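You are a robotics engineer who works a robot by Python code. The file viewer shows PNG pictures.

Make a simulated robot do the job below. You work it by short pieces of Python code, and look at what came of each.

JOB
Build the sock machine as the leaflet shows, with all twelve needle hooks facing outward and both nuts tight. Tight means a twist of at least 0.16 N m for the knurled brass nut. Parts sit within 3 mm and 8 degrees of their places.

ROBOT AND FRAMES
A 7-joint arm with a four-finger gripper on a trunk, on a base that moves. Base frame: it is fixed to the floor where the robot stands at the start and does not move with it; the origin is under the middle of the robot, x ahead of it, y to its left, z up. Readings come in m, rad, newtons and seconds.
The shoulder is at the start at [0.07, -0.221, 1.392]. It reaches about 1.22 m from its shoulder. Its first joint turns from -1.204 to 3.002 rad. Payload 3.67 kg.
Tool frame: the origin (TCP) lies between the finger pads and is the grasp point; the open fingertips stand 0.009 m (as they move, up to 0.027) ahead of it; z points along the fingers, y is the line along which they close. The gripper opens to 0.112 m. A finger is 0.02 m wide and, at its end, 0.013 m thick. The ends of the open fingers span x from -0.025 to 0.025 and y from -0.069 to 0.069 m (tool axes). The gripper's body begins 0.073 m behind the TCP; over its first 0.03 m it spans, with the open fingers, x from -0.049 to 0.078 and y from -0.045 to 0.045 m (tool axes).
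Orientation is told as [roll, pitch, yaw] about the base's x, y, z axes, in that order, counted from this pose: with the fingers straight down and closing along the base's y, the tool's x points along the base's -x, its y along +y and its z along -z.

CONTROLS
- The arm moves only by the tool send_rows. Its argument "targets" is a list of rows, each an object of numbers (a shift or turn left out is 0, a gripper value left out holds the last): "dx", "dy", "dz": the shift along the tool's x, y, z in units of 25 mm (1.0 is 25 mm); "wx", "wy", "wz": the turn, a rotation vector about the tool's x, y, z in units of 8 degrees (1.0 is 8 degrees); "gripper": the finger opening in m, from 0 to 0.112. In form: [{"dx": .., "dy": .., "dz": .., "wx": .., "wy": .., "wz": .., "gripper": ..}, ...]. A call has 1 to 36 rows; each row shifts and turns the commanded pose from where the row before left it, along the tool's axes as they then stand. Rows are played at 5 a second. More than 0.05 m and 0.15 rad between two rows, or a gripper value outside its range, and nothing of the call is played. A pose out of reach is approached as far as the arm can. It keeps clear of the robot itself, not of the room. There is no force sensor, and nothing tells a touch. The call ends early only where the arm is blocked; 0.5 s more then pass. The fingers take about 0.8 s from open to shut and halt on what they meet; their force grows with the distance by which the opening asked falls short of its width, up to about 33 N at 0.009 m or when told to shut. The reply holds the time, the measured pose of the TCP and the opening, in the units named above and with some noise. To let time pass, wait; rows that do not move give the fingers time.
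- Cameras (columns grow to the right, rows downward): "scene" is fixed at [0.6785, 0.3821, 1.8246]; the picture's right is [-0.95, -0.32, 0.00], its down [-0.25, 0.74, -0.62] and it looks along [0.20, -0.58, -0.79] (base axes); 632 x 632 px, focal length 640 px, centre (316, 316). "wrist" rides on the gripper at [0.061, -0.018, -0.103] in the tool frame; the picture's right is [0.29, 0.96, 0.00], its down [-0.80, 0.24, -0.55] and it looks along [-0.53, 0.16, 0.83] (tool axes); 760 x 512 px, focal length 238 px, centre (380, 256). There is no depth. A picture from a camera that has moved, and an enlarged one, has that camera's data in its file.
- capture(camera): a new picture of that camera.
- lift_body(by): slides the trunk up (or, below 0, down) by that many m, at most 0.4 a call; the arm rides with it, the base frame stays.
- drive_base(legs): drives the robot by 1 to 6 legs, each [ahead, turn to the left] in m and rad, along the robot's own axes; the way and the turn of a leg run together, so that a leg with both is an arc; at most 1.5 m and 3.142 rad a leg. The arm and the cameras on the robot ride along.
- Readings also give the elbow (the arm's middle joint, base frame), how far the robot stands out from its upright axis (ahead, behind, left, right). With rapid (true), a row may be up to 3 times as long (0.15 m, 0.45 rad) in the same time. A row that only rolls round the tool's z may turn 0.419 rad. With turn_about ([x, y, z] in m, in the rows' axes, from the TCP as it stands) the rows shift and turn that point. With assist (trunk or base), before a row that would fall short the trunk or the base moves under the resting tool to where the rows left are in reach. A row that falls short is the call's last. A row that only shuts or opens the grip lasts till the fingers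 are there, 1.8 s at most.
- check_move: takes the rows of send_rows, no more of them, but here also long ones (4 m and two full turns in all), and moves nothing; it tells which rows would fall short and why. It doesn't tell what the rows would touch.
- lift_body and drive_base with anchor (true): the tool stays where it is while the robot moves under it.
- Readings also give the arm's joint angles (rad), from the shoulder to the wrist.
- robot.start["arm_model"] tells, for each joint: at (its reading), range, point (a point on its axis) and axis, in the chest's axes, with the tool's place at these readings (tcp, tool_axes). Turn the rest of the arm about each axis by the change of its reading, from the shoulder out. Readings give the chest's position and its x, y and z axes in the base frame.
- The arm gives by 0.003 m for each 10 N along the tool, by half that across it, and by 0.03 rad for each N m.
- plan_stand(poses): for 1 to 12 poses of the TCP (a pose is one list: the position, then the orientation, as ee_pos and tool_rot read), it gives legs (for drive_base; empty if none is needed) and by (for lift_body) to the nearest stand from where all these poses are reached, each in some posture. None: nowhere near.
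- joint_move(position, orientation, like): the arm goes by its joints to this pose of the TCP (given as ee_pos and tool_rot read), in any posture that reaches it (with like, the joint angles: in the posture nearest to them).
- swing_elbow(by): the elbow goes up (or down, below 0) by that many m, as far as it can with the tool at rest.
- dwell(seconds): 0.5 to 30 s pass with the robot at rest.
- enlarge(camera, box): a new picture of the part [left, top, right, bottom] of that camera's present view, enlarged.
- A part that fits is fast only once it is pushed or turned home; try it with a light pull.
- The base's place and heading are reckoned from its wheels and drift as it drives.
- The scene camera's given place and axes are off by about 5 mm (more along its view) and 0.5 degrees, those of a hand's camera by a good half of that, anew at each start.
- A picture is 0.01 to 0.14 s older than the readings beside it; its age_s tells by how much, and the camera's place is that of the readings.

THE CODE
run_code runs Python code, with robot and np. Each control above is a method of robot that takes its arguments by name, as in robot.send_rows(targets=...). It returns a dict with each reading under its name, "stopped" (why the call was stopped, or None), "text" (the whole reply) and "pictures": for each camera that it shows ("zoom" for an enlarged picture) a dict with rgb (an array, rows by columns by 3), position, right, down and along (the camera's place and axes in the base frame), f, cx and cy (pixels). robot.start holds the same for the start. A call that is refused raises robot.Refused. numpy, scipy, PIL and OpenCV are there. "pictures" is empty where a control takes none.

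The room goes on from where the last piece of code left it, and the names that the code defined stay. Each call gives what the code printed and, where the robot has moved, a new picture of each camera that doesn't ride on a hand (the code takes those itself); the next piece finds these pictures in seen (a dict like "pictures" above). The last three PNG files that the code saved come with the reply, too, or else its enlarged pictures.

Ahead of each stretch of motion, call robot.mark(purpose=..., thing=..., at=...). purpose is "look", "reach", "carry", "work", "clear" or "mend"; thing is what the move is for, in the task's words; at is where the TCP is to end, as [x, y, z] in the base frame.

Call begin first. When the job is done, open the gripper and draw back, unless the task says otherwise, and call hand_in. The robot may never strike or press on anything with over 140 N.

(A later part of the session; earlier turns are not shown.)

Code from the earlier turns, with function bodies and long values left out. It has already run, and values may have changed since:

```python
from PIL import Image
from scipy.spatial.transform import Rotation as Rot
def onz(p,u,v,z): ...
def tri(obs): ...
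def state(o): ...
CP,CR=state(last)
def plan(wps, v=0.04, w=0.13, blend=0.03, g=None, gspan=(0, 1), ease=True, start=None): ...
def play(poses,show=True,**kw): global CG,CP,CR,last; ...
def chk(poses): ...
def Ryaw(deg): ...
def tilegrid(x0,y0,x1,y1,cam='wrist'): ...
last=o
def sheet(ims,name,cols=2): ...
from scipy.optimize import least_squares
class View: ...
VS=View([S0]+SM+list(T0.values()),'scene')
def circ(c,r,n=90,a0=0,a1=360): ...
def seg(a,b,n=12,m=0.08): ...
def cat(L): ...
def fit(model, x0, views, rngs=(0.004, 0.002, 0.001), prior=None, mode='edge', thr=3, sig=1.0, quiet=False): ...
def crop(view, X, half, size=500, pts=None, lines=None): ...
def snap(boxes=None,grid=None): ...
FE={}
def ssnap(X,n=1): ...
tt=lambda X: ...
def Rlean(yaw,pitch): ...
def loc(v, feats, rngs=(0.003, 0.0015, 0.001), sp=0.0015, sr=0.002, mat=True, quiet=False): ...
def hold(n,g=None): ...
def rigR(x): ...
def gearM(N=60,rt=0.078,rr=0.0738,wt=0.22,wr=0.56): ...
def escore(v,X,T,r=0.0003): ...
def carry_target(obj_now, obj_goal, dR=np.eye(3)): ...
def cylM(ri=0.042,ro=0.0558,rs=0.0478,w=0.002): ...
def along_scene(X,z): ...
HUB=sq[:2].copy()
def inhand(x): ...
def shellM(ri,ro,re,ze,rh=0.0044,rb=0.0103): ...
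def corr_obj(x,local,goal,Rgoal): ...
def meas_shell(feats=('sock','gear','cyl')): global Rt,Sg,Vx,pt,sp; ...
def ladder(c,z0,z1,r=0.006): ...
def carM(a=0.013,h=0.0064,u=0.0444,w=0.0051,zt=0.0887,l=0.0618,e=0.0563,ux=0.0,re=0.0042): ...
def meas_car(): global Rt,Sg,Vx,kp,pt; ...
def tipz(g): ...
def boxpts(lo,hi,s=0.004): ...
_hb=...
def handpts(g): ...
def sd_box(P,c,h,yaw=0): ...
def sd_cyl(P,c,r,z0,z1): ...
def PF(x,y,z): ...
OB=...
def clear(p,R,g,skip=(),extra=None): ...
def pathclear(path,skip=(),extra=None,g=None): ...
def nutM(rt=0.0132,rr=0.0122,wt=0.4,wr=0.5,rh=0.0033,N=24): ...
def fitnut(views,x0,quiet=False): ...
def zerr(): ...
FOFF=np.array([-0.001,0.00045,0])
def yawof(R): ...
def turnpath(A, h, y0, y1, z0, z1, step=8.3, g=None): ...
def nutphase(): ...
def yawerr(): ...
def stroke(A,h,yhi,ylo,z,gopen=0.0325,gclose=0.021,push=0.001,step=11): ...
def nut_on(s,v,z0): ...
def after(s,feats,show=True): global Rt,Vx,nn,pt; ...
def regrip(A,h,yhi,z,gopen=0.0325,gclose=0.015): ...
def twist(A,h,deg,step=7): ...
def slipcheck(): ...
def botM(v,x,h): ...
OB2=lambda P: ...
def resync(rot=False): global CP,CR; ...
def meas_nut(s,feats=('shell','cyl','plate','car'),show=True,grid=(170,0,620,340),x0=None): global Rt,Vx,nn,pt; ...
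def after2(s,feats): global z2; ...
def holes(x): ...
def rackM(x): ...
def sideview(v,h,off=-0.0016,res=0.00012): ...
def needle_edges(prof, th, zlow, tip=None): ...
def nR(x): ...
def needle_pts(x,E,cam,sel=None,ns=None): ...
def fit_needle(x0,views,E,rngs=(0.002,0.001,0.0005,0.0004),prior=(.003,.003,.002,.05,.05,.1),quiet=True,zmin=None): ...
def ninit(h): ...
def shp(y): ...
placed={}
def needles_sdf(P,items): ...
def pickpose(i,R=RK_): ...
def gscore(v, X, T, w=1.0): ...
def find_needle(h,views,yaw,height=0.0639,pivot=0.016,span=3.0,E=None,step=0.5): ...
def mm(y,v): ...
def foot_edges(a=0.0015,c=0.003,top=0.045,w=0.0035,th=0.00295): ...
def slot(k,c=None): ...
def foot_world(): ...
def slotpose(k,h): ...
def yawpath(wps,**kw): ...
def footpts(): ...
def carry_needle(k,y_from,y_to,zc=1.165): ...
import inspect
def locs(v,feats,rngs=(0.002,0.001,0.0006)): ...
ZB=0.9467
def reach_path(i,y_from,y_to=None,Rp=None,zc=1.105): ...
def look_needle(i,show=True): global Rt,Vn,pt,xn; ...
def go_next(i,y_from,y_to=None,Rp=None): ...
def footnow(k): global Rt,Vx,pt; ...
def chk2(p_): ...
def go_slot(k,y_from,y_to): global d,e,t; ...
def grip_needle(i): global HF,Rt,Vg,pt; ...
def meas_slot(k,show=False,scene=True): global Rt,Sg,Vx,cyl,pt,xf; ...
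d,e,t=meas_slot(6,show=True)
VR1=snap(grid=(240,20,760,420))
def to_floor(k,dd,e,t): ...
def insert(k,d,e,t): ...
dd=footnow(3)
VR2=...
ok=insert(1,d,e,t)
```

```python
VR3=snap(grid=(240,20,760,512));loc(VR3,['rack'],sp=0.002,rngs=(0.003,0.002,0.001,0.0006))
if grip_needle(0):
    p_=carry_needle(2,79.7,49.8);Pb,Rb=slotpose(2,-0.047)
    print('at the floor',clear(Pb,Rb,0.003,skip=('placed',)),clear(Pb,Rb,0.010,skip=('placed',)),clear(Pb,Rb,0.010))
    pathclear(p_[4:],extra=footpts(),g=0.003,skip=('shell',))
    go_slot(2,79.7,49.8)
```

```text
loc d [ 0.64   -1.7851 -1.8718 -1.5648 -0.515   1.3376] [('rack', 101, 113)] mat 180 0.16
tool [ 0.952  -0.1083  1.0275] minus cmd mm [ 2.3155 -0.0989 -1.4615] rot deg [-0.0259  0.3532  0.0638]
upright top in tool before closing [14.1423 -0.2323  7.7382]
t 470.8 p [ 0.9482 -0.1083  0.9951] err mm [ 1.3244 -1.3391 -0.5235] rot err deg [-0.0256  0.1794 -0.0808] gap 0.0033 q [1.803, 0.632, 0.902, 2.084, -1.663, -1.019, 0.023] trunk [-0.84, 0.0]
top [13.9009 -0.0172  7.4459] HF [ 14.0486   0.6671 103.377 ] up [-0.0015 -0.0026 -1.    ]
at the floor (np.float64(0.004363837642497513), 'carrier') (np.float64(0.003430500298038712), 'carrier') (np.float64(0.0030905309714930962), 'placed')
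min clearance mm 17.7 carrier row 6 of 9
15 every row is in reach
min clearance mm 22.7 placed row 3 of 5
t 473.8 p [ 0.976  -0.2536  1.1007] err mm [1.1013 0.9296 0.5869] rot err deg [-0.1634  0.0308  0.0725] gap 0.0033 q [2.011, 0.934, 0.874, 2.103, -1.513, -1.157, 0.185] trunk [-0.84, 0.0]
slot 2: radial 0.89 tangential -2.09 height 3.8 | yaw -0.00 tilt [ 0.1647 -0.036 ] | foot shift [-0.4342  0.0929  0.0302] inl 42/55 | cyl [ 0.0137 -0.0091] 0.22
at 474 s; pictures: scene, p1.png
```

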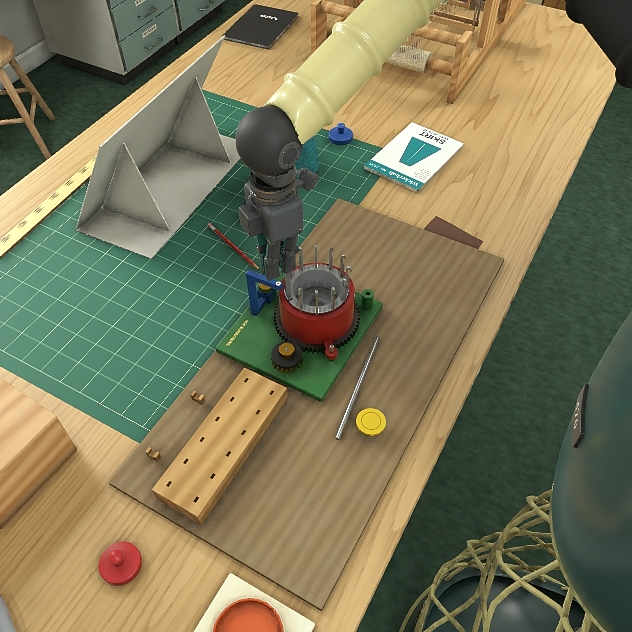

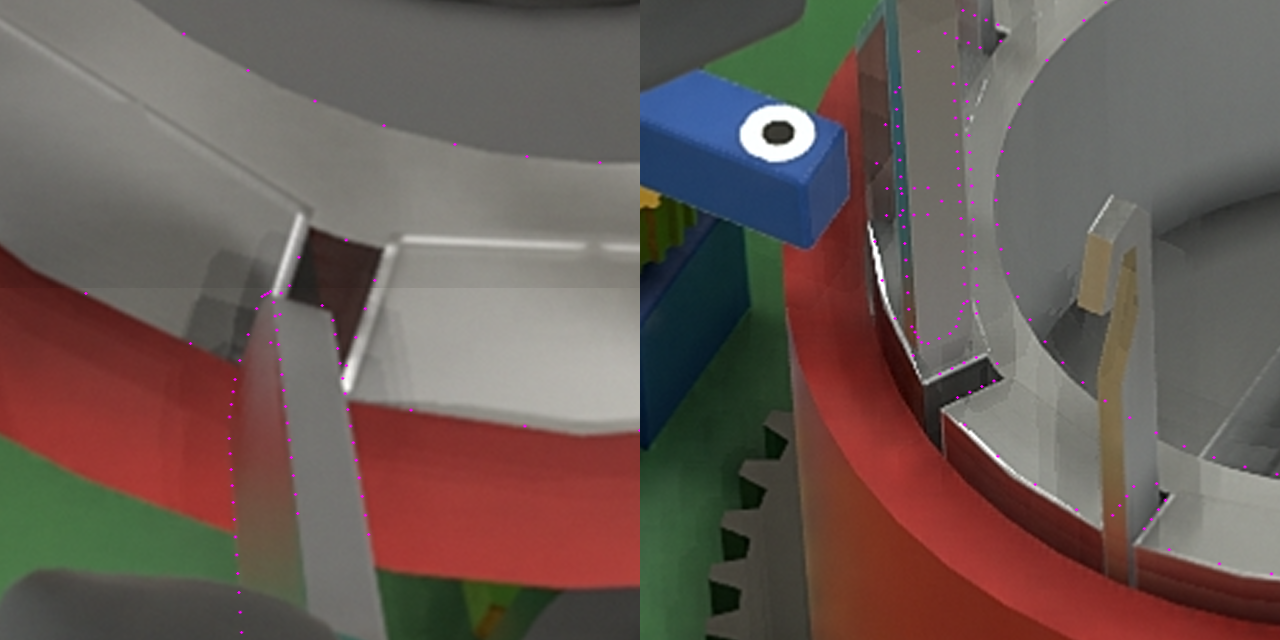

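```python
ok=insert(2,d,e,t);print(ok,sorted(placed))
rc=np.array([0.818,-0.2,0.89])
SR2=View(tilegrid(300,270,410,460,'scene'),'scene')
sheet([crop(VR1,rc,0.14,700),crop(VR3,rc,0.14,700),crop(SR2,rc,0.14,700),crop(VR1,np.array(FE['sock']['x'][:3]),0.03,700)],'p1.png')
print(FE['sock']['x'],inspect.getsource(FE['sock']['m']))
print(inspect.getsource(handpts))
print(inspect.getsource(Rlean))
```

```text
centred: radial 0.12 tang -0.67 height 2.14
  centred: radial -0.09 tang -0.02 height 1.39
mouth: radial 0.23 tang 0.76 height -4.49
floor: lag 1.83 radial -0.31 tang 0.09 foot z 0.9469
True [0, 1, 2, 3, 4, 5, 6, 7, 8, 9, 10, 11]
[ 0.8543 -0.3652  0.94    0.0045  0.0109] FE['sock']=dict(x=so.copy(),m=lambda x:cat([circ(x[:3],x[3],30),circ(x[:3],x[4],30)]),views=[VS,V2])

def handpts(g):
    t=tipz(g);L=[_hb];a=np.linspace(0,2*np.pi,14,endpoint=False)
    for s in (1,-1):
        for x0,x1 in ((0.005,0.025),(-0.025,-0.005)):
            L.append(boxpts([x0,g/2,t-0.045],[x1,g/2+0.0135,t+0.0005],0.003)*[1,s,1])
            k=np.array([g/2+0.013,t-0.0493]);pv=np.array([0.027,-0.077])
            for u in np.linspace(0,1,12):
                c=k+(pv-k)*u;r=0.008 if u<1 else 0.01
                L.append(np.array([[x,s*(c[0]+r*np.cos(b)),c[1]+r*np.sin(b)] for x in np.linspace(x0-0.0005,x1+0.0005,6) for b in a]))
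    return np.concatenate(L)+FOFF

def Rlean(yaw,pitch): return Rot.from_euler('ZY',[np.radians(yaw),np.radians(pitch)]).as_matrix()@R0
at 477 s; pictures: scene, p1.png
```

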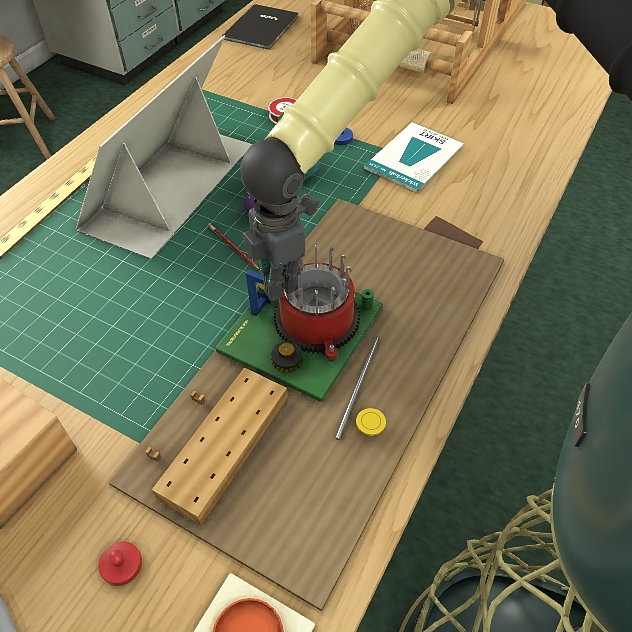

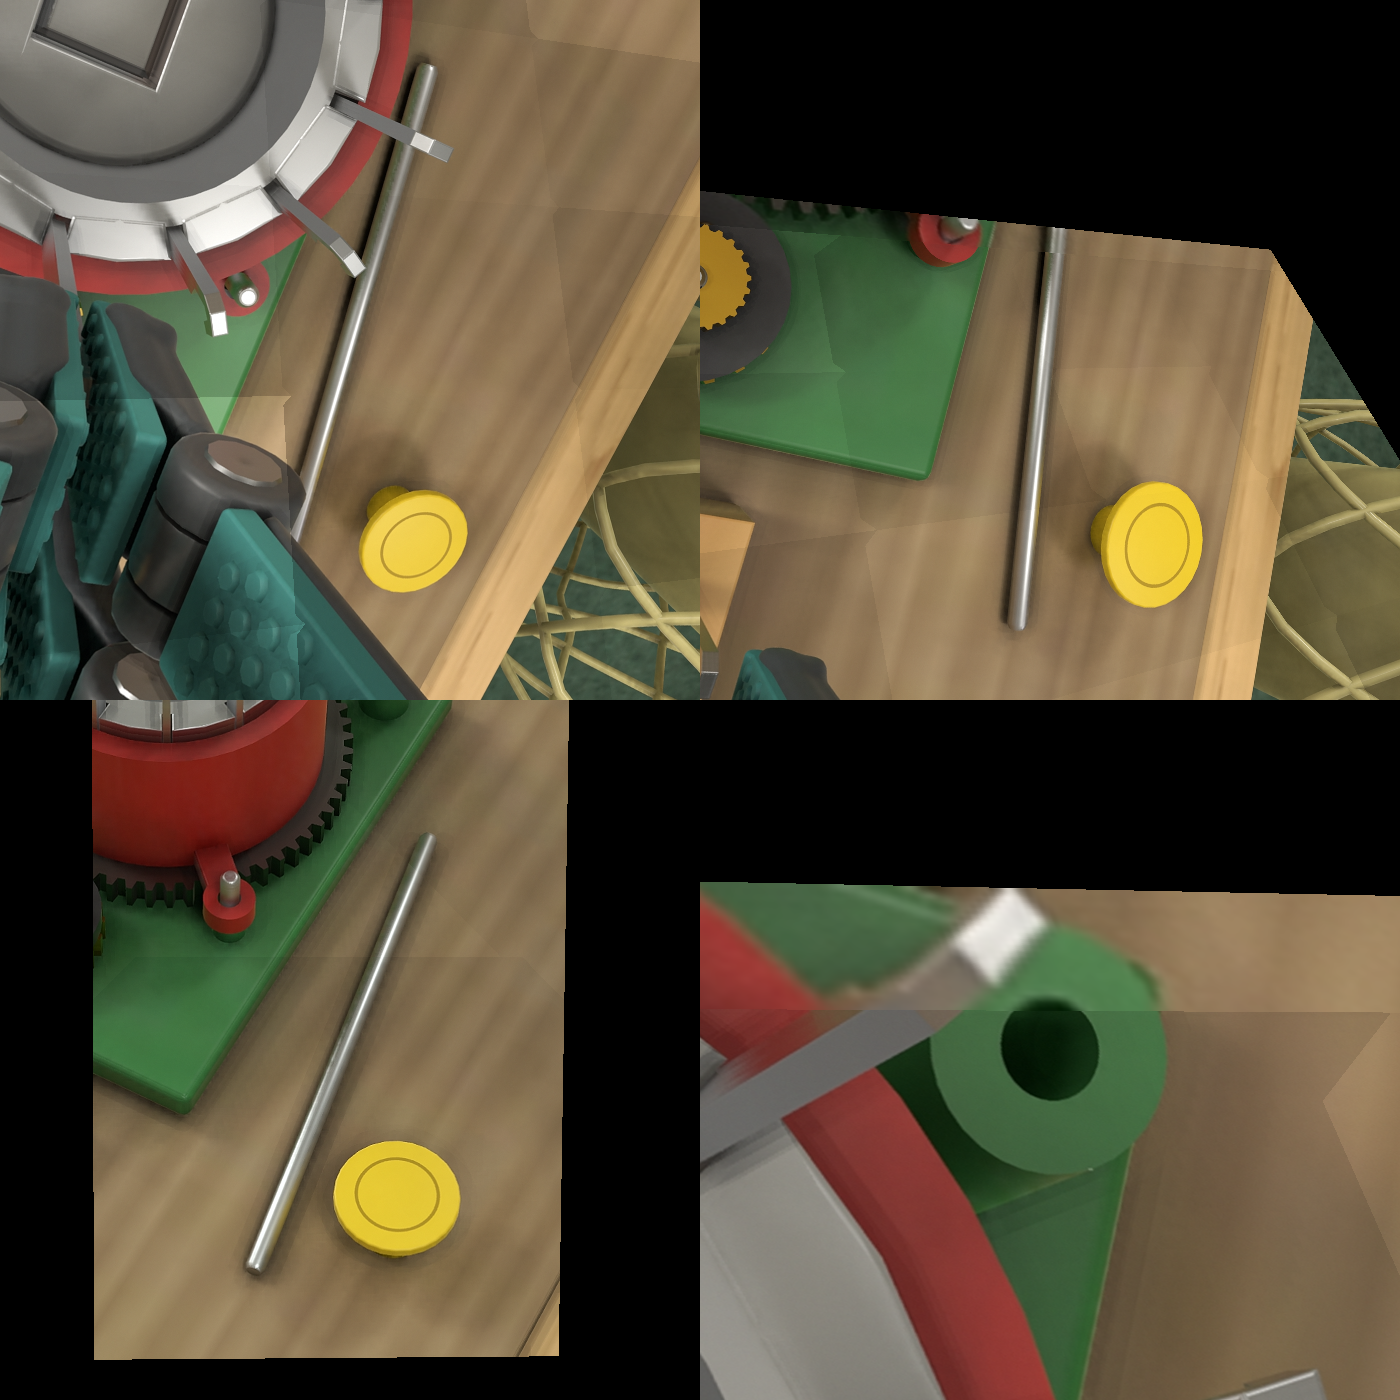

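```python
VR4=snap(grid=(240,20,760,512));loc(VR4,['cyl','shell','gear','plate','sock'],quiet=True)
locs(SR2,['cyl','shell','plate','sock'])
def rodsil(a,b,r,cam,n=30,m=0.04):
    u=(b-a)/np.linalg.norm(b-a);v=cam-a;v-=u*(v@u);D=np.linalg.norm(v);v/=D;w=np.cross(u,v);c=r/D;s_=np.sqrt(1-c*c)
    return cat([seg(a+r*(v*c+sg*w*s_),b+r*(v*c+sg*w*s_),n,m) for sg in (1,-1)])
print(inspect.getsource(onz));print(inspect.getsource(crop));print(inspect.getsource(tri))
a0=onz(VS.pics()[0],377,338,0.89);b0=onz(VS.pics()[0],337.5,438,0.89);c0=onz(VS.pics()[0],371,421.5,0.915);print(a0,b0,c0)
```

```text
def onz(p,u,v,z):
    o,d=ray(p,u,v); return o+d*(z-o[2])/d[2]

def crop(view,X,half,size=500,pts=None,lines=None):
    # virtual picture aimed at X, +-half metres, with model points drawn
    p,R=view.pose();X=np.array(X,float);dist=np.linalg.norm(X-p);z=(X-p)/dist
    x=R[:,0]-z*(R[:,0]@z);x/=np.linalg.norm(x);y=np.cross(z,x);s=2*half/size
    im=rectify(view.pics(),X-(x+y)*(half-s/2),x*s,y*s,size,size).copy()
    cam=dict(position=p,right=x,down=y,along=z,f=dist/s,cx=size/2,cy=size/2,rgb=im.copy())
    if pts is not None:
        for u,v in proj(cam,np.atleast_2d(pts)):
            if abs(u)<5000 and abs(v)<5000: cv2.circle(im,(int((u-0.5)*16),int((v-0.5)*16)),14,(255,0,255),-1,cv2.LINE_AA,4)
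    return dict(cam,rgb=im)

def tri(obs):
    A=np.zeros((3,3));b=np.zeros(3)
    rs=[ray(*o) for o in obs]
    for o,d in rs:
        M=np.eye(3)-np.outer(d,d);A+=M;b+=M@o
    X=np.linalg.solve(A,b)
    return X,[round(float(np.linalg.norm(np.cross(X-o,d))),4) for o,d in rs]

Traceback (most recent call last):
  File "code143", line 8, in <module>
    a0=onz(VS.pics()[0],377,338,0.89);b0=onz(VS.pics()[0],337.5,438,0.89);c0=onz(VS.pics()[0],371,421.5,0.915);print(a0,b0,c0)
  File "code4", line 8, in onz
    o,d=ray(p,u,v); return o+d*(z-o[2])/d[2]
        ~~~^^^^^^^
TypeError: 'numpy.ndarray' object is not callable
at 477 s; pictures: 3304_zoom.png, 3305_zoom.png, 3306_zoom.png
```

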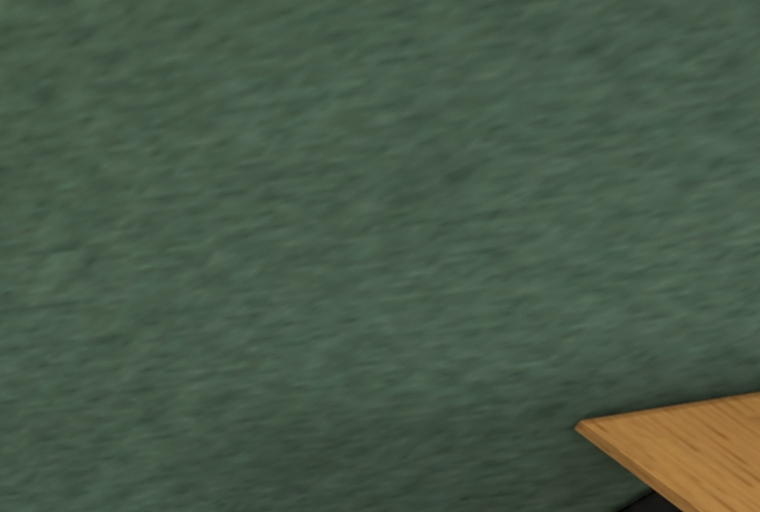

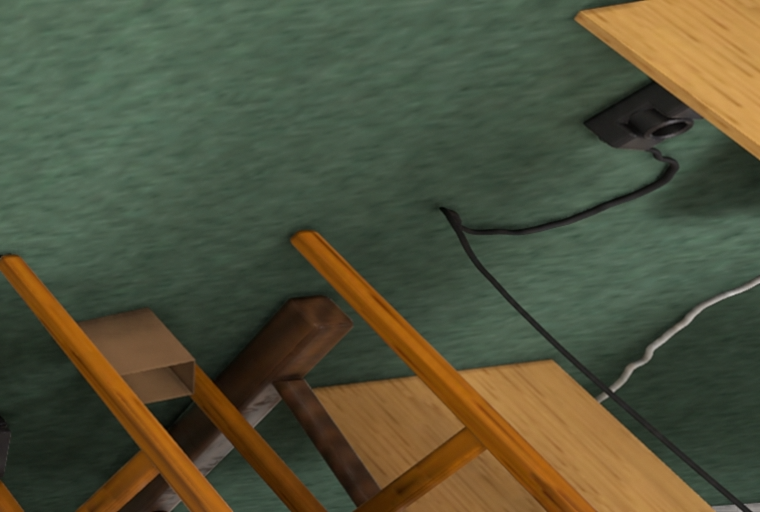

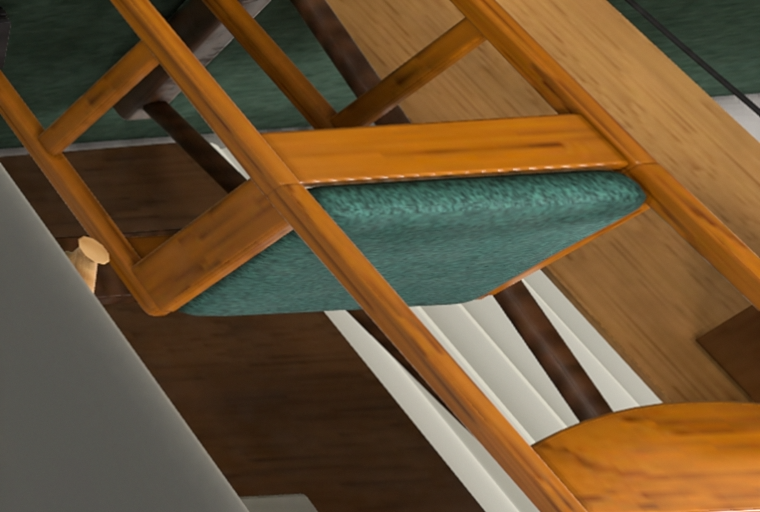

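```python
def ray(p,u,v):
    d=np.array(p['along'])+np.array(p['right'])*(u-p['cx'])/p['f']+np.array(p['down'])*(v-p['cy'])/p['f']
    return np.array(p['position']),d/np.linalg.norm(d)
c1=crop(VR1,rc,0.14,700);c3=crop(VR3,rc,0.14,700);cs=crop(SR2,rc,0.14,700)
ra,er=tri([(c1,427,66),(cs,430,838-700)]);print(ra,er)
rb,er=tri([(c3,1016-700,627),(cs,254,1269-700)]);print(rb,er,np.linalg.norm(rb-ra))
cc,er=tri([(c1,416,543),(c3,1157-700,545),(cs,397,1194-700)]);print(cc,er)
def rodm(x,v):
    return rodsil(np.array([x[0],ra[1],x[2]]),np.array([x[1],rb[1],x[2]]),x[3],v.pose()[0])
xr=fit(rodm,[ra[0],rb[0],0.891,0.004],[VR1,VR2,VR3,SR2],rngs=(0.0015,0.001,0.0006),prior=[.003,.003,.003,.0005])
xc=fit(lambda x,v:circ(x[:3],x[3],40),[*cc,0.016],[VR1,VR2,VR3,SR2],rngs=(0.002,0.001,0.0006),mode='dark',thr=1.5,prior=[.003]*4)
xd=fit(lambda x,v:circ(x[:3],x[3],60),[*xc[:3],0.0245],[VR1,VR2,VR3,SR2],rngs=(0.0015,0.001,0.0006),prior=[.0003,.0003,.002,.003])
A_=np.array([xr[0],ra[1],xr[2]]);B_=np.array([xr[1],rb[1],xr[2]])
ims=[crop(v,xc[:3]-[0,0,0.012],0.04,460,pts=np.concatenate([circ(xc[:3],xc[3],24)[0],circ(xd[:3],xd[3],40)[0],rodm(xr,v)[0]])) for v in (VR1,VR3,SR2)]
ims+=[crop(VR1,A_,0.015,460,pts=np.concatenate([[A_],rodm(xr,VR1)[0]])),crop(VR3,B_,0.015,460,pts=np.concatenate([[B_],rodm(xr,VR3)[0]])),crop(SR2,B_,0.015,460,pts=np.concatenate([[B_],rodm(xr,SR2)[0]]))]
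sheet(ims,'p1.png',3)
```

```text
[ 0.8171 -0.3117  0.8901] [0.0003, 0.0003]
[ 0.8239 -0.0932  0.8909] [0.0003, 0.0003] 0.2185914208579216
[ 0.7786 -0.1278  0.9163] [0.0006, 0.0005, 0.0003]
[0.8177 0.8236 0.8902 0.0031] | inl/n/med [(44, 45, 0.4), (36, 41, 0.32), (4, 22, 3.7), (21, 41, 1.31)]
[ 0.7786 -0.1279  0.9173  0.0155] | inl/n/med [(23, 40, 1.35), (33, 39, 0.16), (26, 40, 1.23), (33, 40, 0.85)]
[ 0.7786 -0.1279  0.9167  0.0238] | inl/n/med [(51, 60, 0.98), (49, 59, 0.89), (16, 36, 1.78), (55, 57, 0.58)]
at 477 s; pictures: p1.png
```

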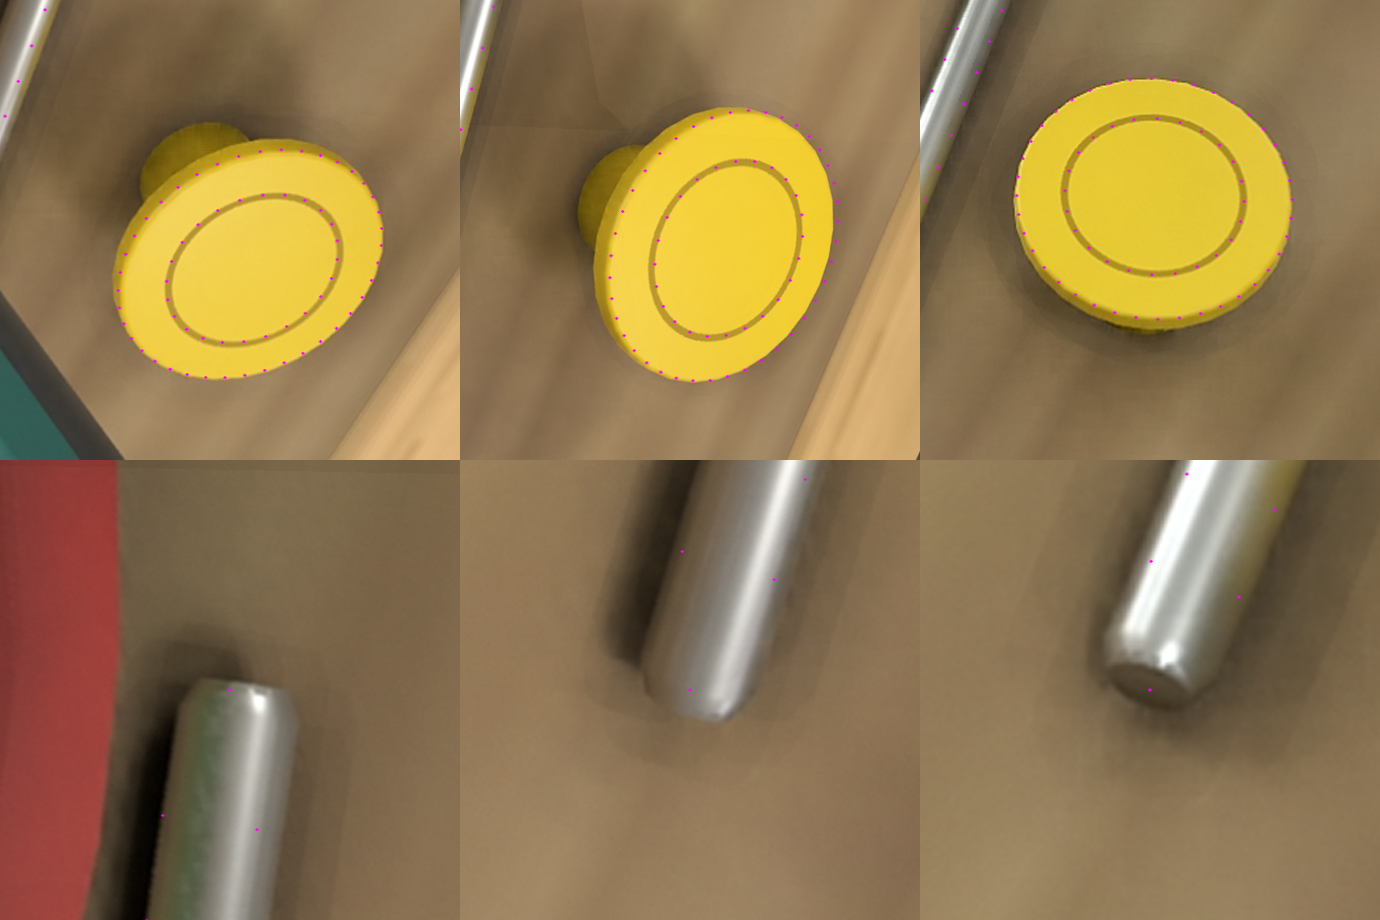

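```python
RA=np.array([0.8172,-0.3125,0.8907]);RB=np.array([0.8238,-0.0926,0.8907]);ru=(RB-RA)/np.linalg.norm(RB-RA);ryaw=np.degrees(np.arctan2(ru[1],ru[0]));print(ryaw,np.linalg.norm(RB-RA))
CAP=np.array([0.7786,-0.1279,0.917])
def dcyl(P,c,r,z0,z1):
    dr=np.linalg.norm(P[:,:2]-c[:2],axis=1)-r;dz=np.maximum(z0-P[:,2],P[:,2]-z1)
    return np.where((dr>0)&(dz>0),np.hypot(dr,dz),np.maximum(dr,dz))
OB['cap']=lambda P:np.minimum(dcyl(P,CAP,0.0242,0.911,0.9172),dcyl(P,CAP,0.012,0.886,0.912))
OB['hooks']=lambda P:dcyl(P,np.array(HUB),0.062,0.99,1.045)
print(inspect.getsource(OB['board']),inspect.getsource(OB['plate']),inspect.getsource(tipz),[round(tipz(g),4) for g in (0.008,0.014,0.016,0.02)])
print(_hb.min(0),_hb.max(0))
for yaw in (ryaw,ryaw-180):
    for s_ in (0.07,0.085,0.10,0.11,0.12,0.13,0.14,0.15):
        p=RA+ru*s_;p[2]=0.8867+0.001+tipz(0.016);p=p-Ryaw(yaw)@FOFF*0
        print(round(yaw),s_,[(round(c_[0]*1000,1),c_[1]) for c_ in (clear(p,Ryaw(yaw),g,skip=('board','needles')) for g in (0.014,0.018))])
```

```text
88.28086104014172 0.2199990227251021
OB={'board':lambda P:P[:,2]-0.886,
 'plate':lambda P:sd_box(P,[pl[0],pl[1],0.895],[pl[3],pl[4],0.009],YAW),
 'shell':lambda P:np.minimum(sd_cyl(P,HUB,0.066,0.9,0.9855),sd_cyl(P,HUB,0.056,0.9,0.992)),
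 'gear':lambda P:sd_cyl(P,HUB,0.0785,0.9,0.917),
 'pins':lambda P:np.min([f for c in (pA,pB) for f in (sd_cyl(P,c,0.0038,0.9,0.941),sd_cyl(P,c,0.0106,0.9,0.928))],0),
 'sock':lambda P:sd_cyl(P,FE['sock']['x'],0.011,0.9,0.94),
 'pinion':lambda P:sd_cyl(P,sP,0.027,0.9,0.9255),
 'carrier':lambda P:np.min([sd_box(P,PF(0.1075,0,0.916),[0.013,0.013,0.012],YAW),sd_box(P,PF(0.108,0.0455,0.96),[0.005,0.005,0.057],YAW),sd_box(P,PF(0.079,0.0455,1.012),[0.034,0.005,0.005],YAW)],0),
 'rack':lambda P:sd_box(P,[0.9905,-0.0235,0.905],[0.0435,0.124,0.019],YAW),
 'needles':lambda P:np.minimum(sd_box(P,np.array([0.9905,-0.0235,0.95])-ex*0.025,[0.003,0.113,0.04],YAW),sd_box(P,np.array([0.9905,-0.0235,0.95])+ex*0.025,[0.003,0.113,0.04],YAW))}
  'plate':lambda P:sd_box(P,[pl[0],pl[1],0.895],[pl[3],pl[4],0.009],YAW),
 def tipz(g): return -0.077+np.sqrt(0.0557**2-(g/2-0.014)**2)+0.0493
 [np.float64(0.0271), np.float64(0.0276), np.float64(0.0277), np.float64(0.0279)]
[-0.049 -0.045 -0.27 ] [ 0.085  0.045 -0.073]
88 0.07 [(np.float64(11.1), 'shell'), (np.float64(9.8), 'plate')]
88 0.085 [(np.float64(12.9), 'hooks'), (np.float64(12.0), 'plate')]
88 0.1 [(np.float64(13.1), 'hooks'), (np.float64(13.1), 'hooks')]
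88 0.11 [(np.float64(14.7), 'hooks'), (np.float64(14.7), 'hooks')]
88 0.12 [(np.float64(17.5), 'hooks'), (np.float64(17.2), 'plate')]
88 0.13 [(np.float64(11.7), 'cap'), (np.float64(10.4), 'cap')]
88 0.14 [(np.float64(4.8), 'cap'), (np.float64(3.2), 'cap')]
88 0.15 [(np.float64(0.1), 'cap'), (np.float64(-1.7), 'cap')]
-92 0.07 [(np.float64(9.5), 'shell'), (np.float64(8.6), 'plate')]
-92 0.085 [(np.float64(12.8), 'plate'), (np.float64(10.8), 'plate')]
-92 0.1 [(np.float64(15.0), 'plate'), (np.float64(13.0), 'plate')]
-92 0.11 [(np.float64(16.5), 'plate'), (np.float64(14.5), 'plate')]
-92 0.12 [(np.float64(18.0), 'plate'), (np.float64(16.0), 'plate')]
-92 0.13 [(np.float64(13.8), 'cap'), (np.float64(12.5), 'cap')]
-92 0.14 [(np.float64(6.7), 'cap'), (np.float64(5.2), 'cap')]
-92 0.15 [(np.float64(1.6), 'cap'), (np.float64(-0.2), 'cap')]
at 477 s; pictures: none, as the robot has not moved
```

```python
SK=np.array(FE['sock']['x'][:3])
def Rhor(phi):
    z=np.array([np.cos(np.radians(phi)),np.sin(np.radians(phi)),0]);x=np.array([0,0,1.]);return np.stack([x,np.cross(z,x),z],1)
print(Rlean(40,-90).round(2),Rhor(40).round(2),Rlean(40,90).round(2))
AM=robot.start['arm_model']
def FK(q):
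    T=np.eye(4);pts=[]
    for i in range(7):
        a=np.array(AM['axis'][i]);a=a/np.linalg.norm(a);p=np.array(AM['point'][i]);pts.append((T@np.r_[p,1])[:3])
        M=np.eye(4);M[:3,:3]=Rot.from_rotvec(a*(q[i]-AM['at'][i])).as_matrix();M[:3,3]=p-M[:3,:3]@p;T=T@M
    ch=np.array(last['chest position']);Rc=np.array(last['chest axes']).T
    return ch+Rc@(T@np.r_[AM['tcp'],1])[:3],Rc@T[:3,:3]@np.array(AM['tool_axes']).T,[ch+Rc@p for p in pts]
q=np.array(last['joint angles']);print(FK(q)[0],state(last)[0],np.degrees(Rot.from_matrix(FK(q)[1].T@state(last)[1]).magnitude()))
lo,hi=np.array(AM['range']).T
def IKpath(poses,q0):
    q=np.array(q0);out=[]
    for p,R,_ in poses:
        qp=q.copy()
        def f(y):
            a,b,_=FK(y);return np.r_[(a-p)*100,Rot.from_matrix(b.T@R).as_rotvec()*30,(y-qp)*0.5,0.06*((y-(lo+hi)/2)/((hi-lo)/2))**3]
        r=least_squares(f,np.clip(q,lo+1e-3,hi-1e-3),bounds=(lo,hi));q=r.x;out.append((q.copy(),np.linalg.norm(r.fun[:3])*10))
    return out
for yaw,s_,phis in ((ryaw,0.100,(-45,-20,0,20)),(ryaw-180,0.12,(90,60,40,20))):
    p=RA+ru*s_;p[2]=0.9154;Rk=Ryaw(yaw);L=0.12
    pre=plan([(CP+[0,0,0.05],CR),(np.array([*p[:2],1.10]),Ryaw((yaw+50)/2)),(np.array([*p[:2],1.0]),Rk),(p,Rk),(p+[0,0,0.08],Rk)],v=0.08,w=0.5,ease=False,blend=0)
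    for phi in phis:
        Rf=Rhor(phi);Pf=SK+[0,0,L+0.008]-Rf[:,2]*0.023
        ps=pre+plan([(Pf+[-0.03,0,0.02],Rf),(Pf,Rf),(Pf-[0,0,0.043],Rf),(Pf-[0,0,0.043]-Rf[:,2]*0.05,Rf)],v=0.08,w=0.25,ease=False,blend=0,start=pre[-1][:2])
        print(round(yaw),phi,end=' ');chk(ps)
        o=IKpath(ps,last['joint angles']);print('    q pick',o[len(pre)-2][0].round(2),'q end',o[-2][0].round(2),'err',round(max(a for _,a in o),1),'elbow',FK(o[-2][0])[2][3].round(2),'wrist',FK(o[-2][0])[2][5].round(2))
```

```text
[[-0.   -0.64  0.77]
 [-0.    0.77  0.64]
 [-1.   -0.   -0.  ]] [[ 0.    0.64  0.77]
 [ 0.   -0.77  0.64]
 [ 1.    0.    0.  ]] [[-0.   -0.64 -0.77]
 [-0.    0.77 -0.64]
 [ 1.    0.   -0.  ]]
[ 0.9736 -0.2521  1.0514] [ 0.9745 -0.253   1.051 ] 0.07018653867408763
88 -45 15 would fall short: row 10, 11, 12, 13 (row 10: joint 4 at its end (1 is at the shoulder); short by 0.017 m and 0.175 rad; another posture of the arm reaches the last pose; with assist the robot looks for a place from which the rows are in reach)
    q pick [ 1.72  0.87  0.72  2.3  -2.04 -0.98 -0.01] q end [ 1.76 -0.04  0.05  2.4  -2.19 -2.01  0.48] err 7.0 elbow [ 0.94 -0.2   1.46] wrist [ 0.68 -0.19  1.05]
88 -20 16 would fall short: row 9, 10, 11, 12, 13, 14, 15, 16 (row 9: joint 4 at its end (1 is at the shoulder); short by 0.019 m and 0.209 rad; another posture of the arm reaches the last pose; with assist the robot looks for a place from which the rows are in reach)
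    q pick [ 1.72  0.87  0.72  2.3  -2.04 -0.98 -0.01] q end [ 1.55 -0.4  -0.39  2.46 -2.37 -2.    0.89] err 41.3 elbow [ 0.9  -0.03  1.35] wrist [ 0.62 -0.28  1.05]
88 0 17 would fall short: row 8, 9, 10, 11, 12, 13, 14, 15, 16, 17 (row 8: joint 4 at its end (1 is at the shoulder); short by 0.004 m and 0.035 rad; another posture of the arm reaches the last pose; with assist the robot looks for a place from which the rows are in reach)
    q pick [ 1.72  0.87  0.72  2.3  -2.04 -0.98 -0.01] q end [ 1.53 -0.4  -0.57  2.44 -2.69 -2.01  0.87] err 59.7 elbow [ 0.9  -0.03  1.34] wrist [ 0.65 -0.34  1.07]
88 20 17 would fall short: row 8, 9, 10, 11, 12, 13, 14, 15, 16, 17 (row 8: joint 4 at its end (1 is at the shoulder); short by 0.009 m and 0.105 rad; another posture of the arm reaches the last pose; with assist the robot looks for a place from which the rows are in reach)
    q pick [ 1.72  0.87  0.72  2.3  -2.04 -0.98 -0.01] q end [ 1.51 -0.4  -0.68  2.37 -2.86 -2.01  0.84] err 86.0 elbow [ 0.9  -0.04  1.34] wrist [ 0.68 -0.37  1.07]
-92 90 16 every row is in reach
    q pick [ 1.27  1.    1.27  2.3  -2.08 -1.29  3.  ] q end [ 1.16  1.47  1.3   1.81  0.03 -1.24  0.88] err 0.3 elbow [ 0.5  -0.73  1.35] wrist [ 0.85 -0.61  1.05]
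-92 60 17 every row is in reach
    q pick [ 1.27  1.    1.27  2.3  -2.08 -1.29  3.  ] q end [ 2.25  1.85  0.25  2.03  0.08 -0.76  0.84] err 0.3 elbow [ 0.34 -0.72  1.28] wrist [ 0.73 -0.58  1.05]
-92 40 17 every row is in reach
    q pick [ 1.27  1.    1.27  2.3  -2.08 -1.29  3.  ] q end [ 0.16  1.66  2.01  2.2  -2.    0.81  3.  ] err 0.8 elbow [ 0.43 -0.74  1.41] wrist [ 0.67 -0.52  1.05]
-92 20 18 would fall short: row 11, 12, 13, 14, 15, 16, 17, 18 (row 11: joint 4, 7 at its end (1 is at the shoulder); short by 0.011 m and 0.105 rad; another posture of the arm reaches the last pose; with assist the robot looks for a place from which the rows are in reach)
    q pick [ 1.27  1.    1.27  2.3  -2.08 -1.29  3.  ] q end [ 2.28  2.33  0.26  2.33 -2.17  0.14  2.9 ] err 4.4 elbow [ 0.18 -0.6   1.14] wrist [ 0.62 -0.45  1.05]
at 477 s; pictures: scene
```

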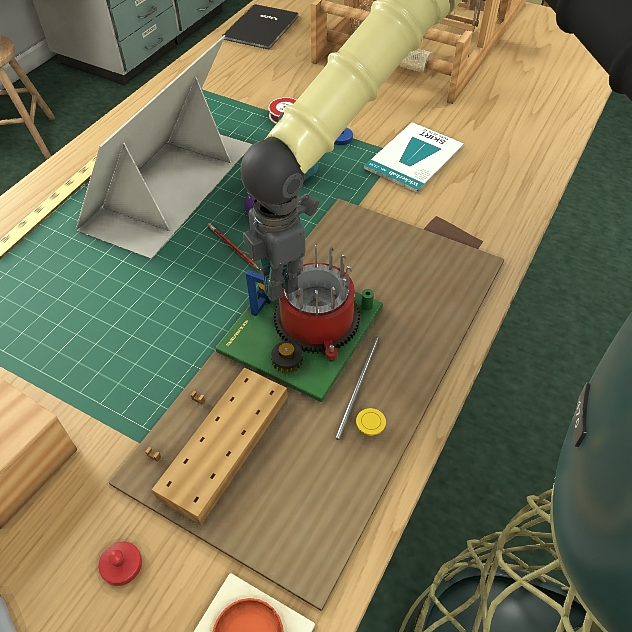

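```python
del OB['needles']
SG=0.120;YK=ryaw-180;RKr=Ryaw(YK)
PK=RA+ru*SG+RKr@FOFF*(-1)*0;PK[2]=0.9146;PK=PK+RKr@FOFF*0
H=PK+[0,0,0.032]
P0=CP.copy();y0=49.8;f=lambda u:Ryaw(y0+(YK-y0)*u)
U=np.array([P0[0],P0[1],1.09])
pre=[(P0+[0,0,0.0015],CR,0.010),(P0+[0,0,0.002],CR,None),(P0+[0,0,0.016],CR,None),(U,CR,None)]
wps=[(np.array([0.955,-0.238,1.108]),f(0.1)),(np.array([0.875,-0.205,1.10]),f(0.5)),(np.array([0.828,-0.194,1.04]),f(0.85)),(np.array([*H[:2],0.985]),RKr),(H,RKr)]
path=pre+plan(wps,v=0.035,w=0.14,blend=0.025,g=0.018,gspan=(0.3,1),start=(U,CR))
chk(path+[(PK,RKr,None)]);pathclear(path[3:],g=0.018)
robot.mark(purpose='clear',thing='needle',at=list(U))
play(path[:2],show=False)
robot.mark(purpose='reach',thing='steel rod',at=list(PK))
play(path[2:])
VK=snap(grid=(100,20,700,400));pt,Rt=loc(VK,['shell','gear','plate','rack','pinion'],mat=False)
Sg=ssnap(np.array([*HUB[:2],1.01]),2)
Image.fromarray(VK.raw[0]['rgb']).save('p2.png')
sheet([crop(VK,PK-[0,0,0.02],0.06,640,pts=rodsil(RA,RB,0.004,VK.pose()[0],60)[0]),crop(Sg,np.array([*HUB[:2],1.01]),0.085,640)],'p1.png')
```

```text
25 every row is in reach
min clearance mm 16.6 hooks row 0 of 21
t 483.4 p [ 0.8225 -0.1927  0.9474] err mm [ 1.7   -0.146  0.8  ] rot err deg [-0.0035 -0.1145 -0.0687] gap 0.018 q [1.332, 1.005, 1.262, 2.334, -2.033, -1.306, 3.012] trunk [-0.84, 0.0]
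loc d [-0.8282  1.062   1.7341 -3.3295  4.6469  0.3486] [('shell', 4, 5), ('gear', 35, 55), ('plate', 12, 19), ('rack', 36, 58), ('pinion', 28, 54)] mat 0 
tool [ 0.8215 -0.1917  0.9473] minus cmd mm [0.6793 0.8828 0.6546] rot deg [-0.233   0.0919  0.0208]
at 483 s; pictures: scene, p2.png, p1.png
```

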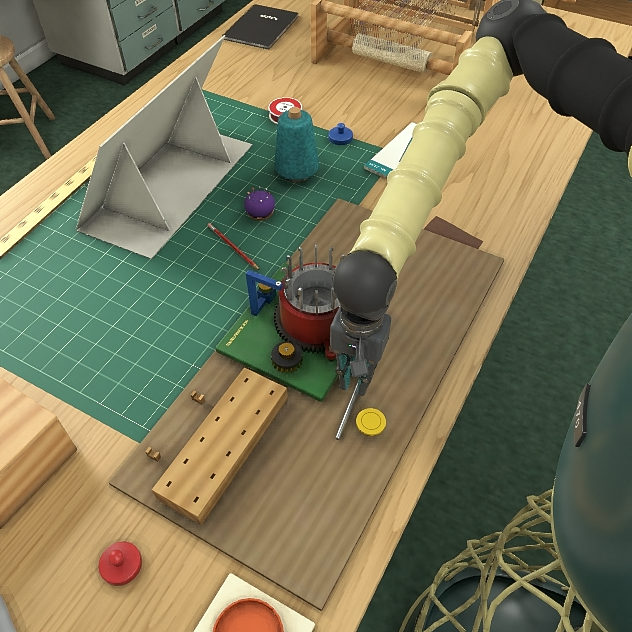

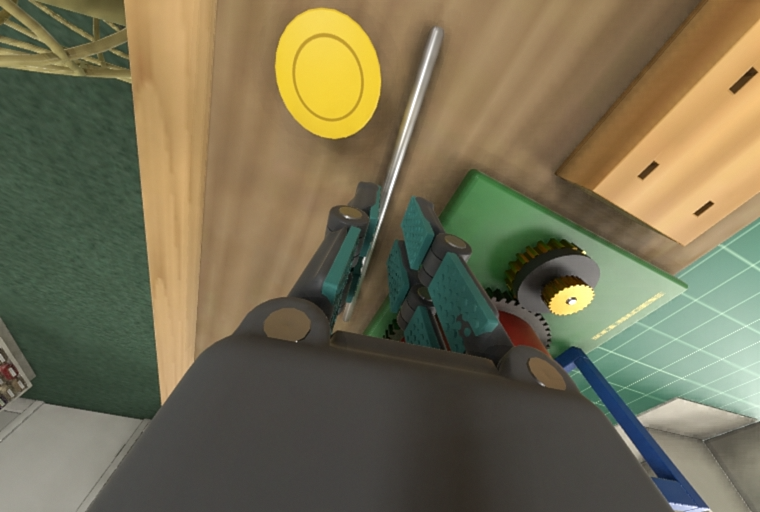

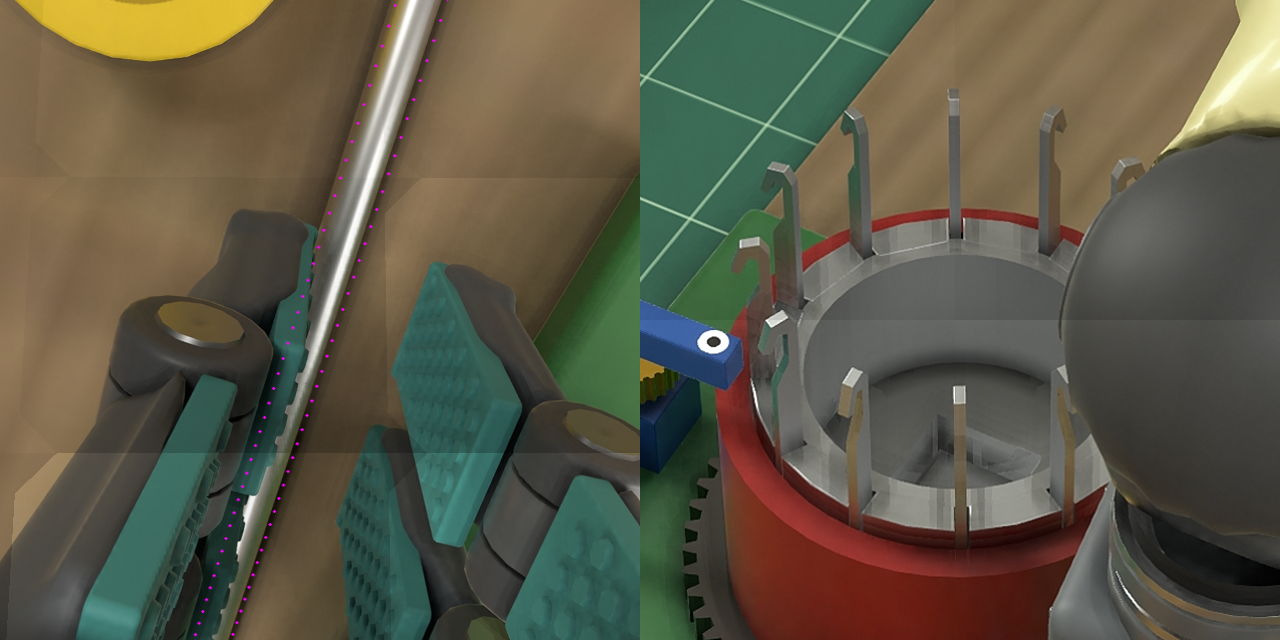

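```python
FE['capf']=dict(x=np.array([0.7786,-0.1279,0.9169,0.0238]),m=lambda x:circ(x[:3],x[3],60),views=[])
pt,Rt=loc(VK,['gear','plate','rack','pinion','capf'],mat=True)
y=fit(lambda y,v:rodsil(RA+[y[0],0,0],RB+[y[1],0,0],0.004,v.pose()[0],60),[0,0],[VK],rngs=(0.0006,0.0004),prior=[.001,.001])
print(tt(RA),tt(RB))
G=RA+ru*SG;d=tt(G)/1000;print(d*1000)
P1=CP+Rt@np.array([0,d[1]-0.00045,0])+[0,0,0.9148-pt[2]]
chk([(P1,CR,None)])
robot.mark(purpose='reach',thing='steel rod',at=list(P1))
play([(P1+[0,0,0.020],CR,None),(P1+[0,0,0.008],CR,None),(P1+[0,0,0.002],CR,None),(P1,CR,None)])
VK2=snap(grid=(100,20,700,400));pt,Rt=loc(VK2,['gear','plate','rack','pinion','capf'])
print(tt(RA),tt(G),tt(RB))
Sg=ssnap(G,1)
sheet([crop(VK2,G,0.04,640,pts=rodsil(RA,RB,0.004,VK2.pose()[0],60)[0]),crop(Sg,G,0.04,640)],'p1.png')
```

```text
loc d [-0.6429  0.3712  0.7681 -0.5363  0.9447  1.9653] [('gear', 24, 64), ('plate', 6, 18), ('rack', 42, 59), ('pinion', 15, 51), ('capf', 59, 60)] mat 62 0.27
tool [ 0.8222 -0.192   0.9462] minus cmd mm [ 1.3585  0.5178 -0.4206] rot deg [-0.0728 -0.1203  0.1131]
[ 0.0004 -0.0004] | inl/n/med [(89, 96, 0.1)]
[-120.4883   -1.699    55.6217] [99.5101 -1.2644 55.3565]
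[-0.4886 -1.4619 55.477 ]
1 every row is in reach
t 484.4 p [ 0.8198 -0.1916  0.9166] err mm [0.9112 0.9004 1.3835] rot err deg [-0.0034 -0.1145  0.0459] gap 0.018 q [1.286, 0.993, 1.255, 2.307, -2.077, -1.285, 3.014] trunk [-0.84, 0.0]
loc d [ 0.1391 -0.0945  0.1238  0.7144 -0.7877  0.0135] [('gear', 39, 48), ('plate', 2, 9), ('rack', 19, 29), ('pinion', 42, 52), ('capf', 45, 48)] mat 32 0.69
tool [ 0.8203 -0.1915  0.9164] minus cmd mm [1.4603 0.9796 1.1402] rot deg [-0.0131 -0.0648  0.0274]
[-121.0144    0.3946   25.6809] [-1.0144  0.452  25.6575] [98.9846  0.4999 25.638 ]
at 485 s; pictures: scene, p1.png
```

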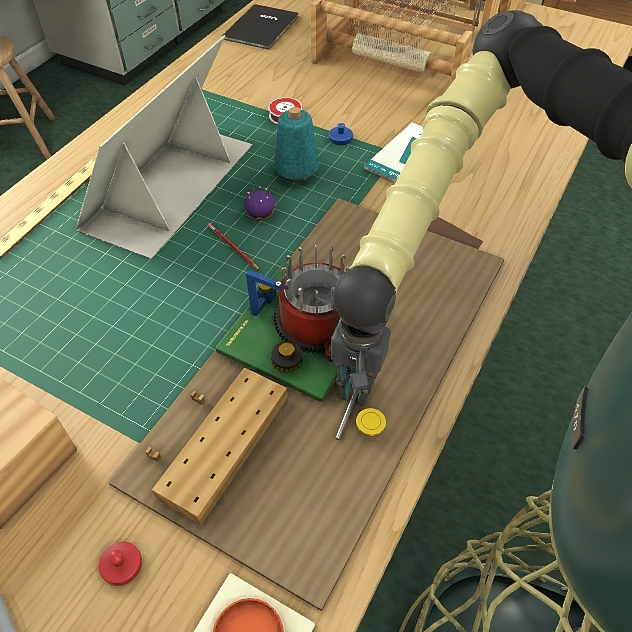

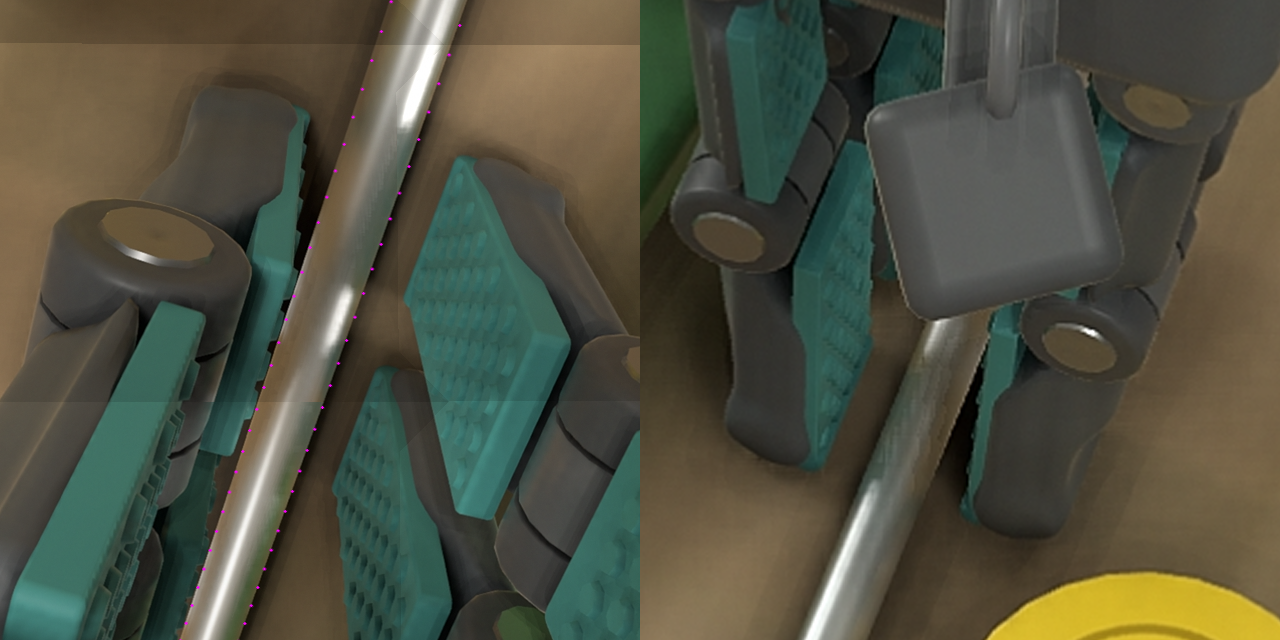

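```python
play([(CP+[0,0,-0.0017],CR,None)],show=False)
VK2=snap(grid=(100,20,700,400));pt,Rt=loc(VK2,['gear','plate','rack','pinion','capf'])
print(tt(G))
play(hold(1,0.0)+hold(1))
VK3=snap(grid=(100,20,700,400));pt,Rt=loc(VK3,['gear','plate','rack','pinion','capf'])
y=fit(lambda y,v:rodsil(RA+[y[0],0,0],RB+[y[1],0,0],0.004,v.pose()[0],60),[0,0],[VK3],rngs=(0.0008,0.0004),prior=[.001,.001])
print(tt(RA+[y[0],0,0]),tt(G),tt(RB+[y[1],0,0]))
Sg=ssnap(G,1)
sheet([crop(VK3,G,0.04,640,pts=rodsil(RA,RB,0.004,VK3.pose()[0],60)[0]),crop(Sg,G,0.04,640),crop(VK3,RB,0.012,640,pts=np.concatenate([[RB],rodsil(RA,RB,0.004,VK3.pose()[0],160,0.0)[0]]))],'p1.png',3)
```

```text
loc d [ 0.1972 -0.0996  0.3255  0.654  -0.4016  0.0075] [('gear', 38, 47), ('plate', 2, 13), ('rack', 19, 29), ('pinion', 42, 50), ('capf', 46, 48)] mat 33 0.8
tool [ 0.8204 -0.1915  0.9163] minus cmd mm [1.5296 0.9767 2.8256] rot deg [-0.0118 -0.0157  0.028 ]
[-1.0135  0.4047 25.6425]
t 486.0 p [ 0.8201 -0.1923  0.9155] err mm [1.2112 0.2004 1.9835] rot err deg [0.     0.     0.0459] gap 0.0075 q [1.286, 0.993, 1.255, 2.306, -2.077, -1.283, 3.012] trunk [-0.84, 0.0]
loc d [-0.6726  0.439   0.0415  0.6773  0.3162 -0.4337] [('gear', 42, 48), ('plate', 2, 12), ('rack', 18, 29), ('pinion', 44, 56), ('capf', 46, 48)] mat 31 0.68
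tool [ 0.8206 -0.1918  0.9156] minus cmd mm [1.6938 0.6938 2.042 ] rot deg [-0.023   0.0187  0.0267]
[0.0006 0.0006] | inl/n/med [(84, 86, 0.08)]
[-120.7117    0.8234   24.9079] [-0.7304  0.2472 24.8588] [99.2854  0.8617 24.8174]
at 486 s; pictures: scene, p1.png
```

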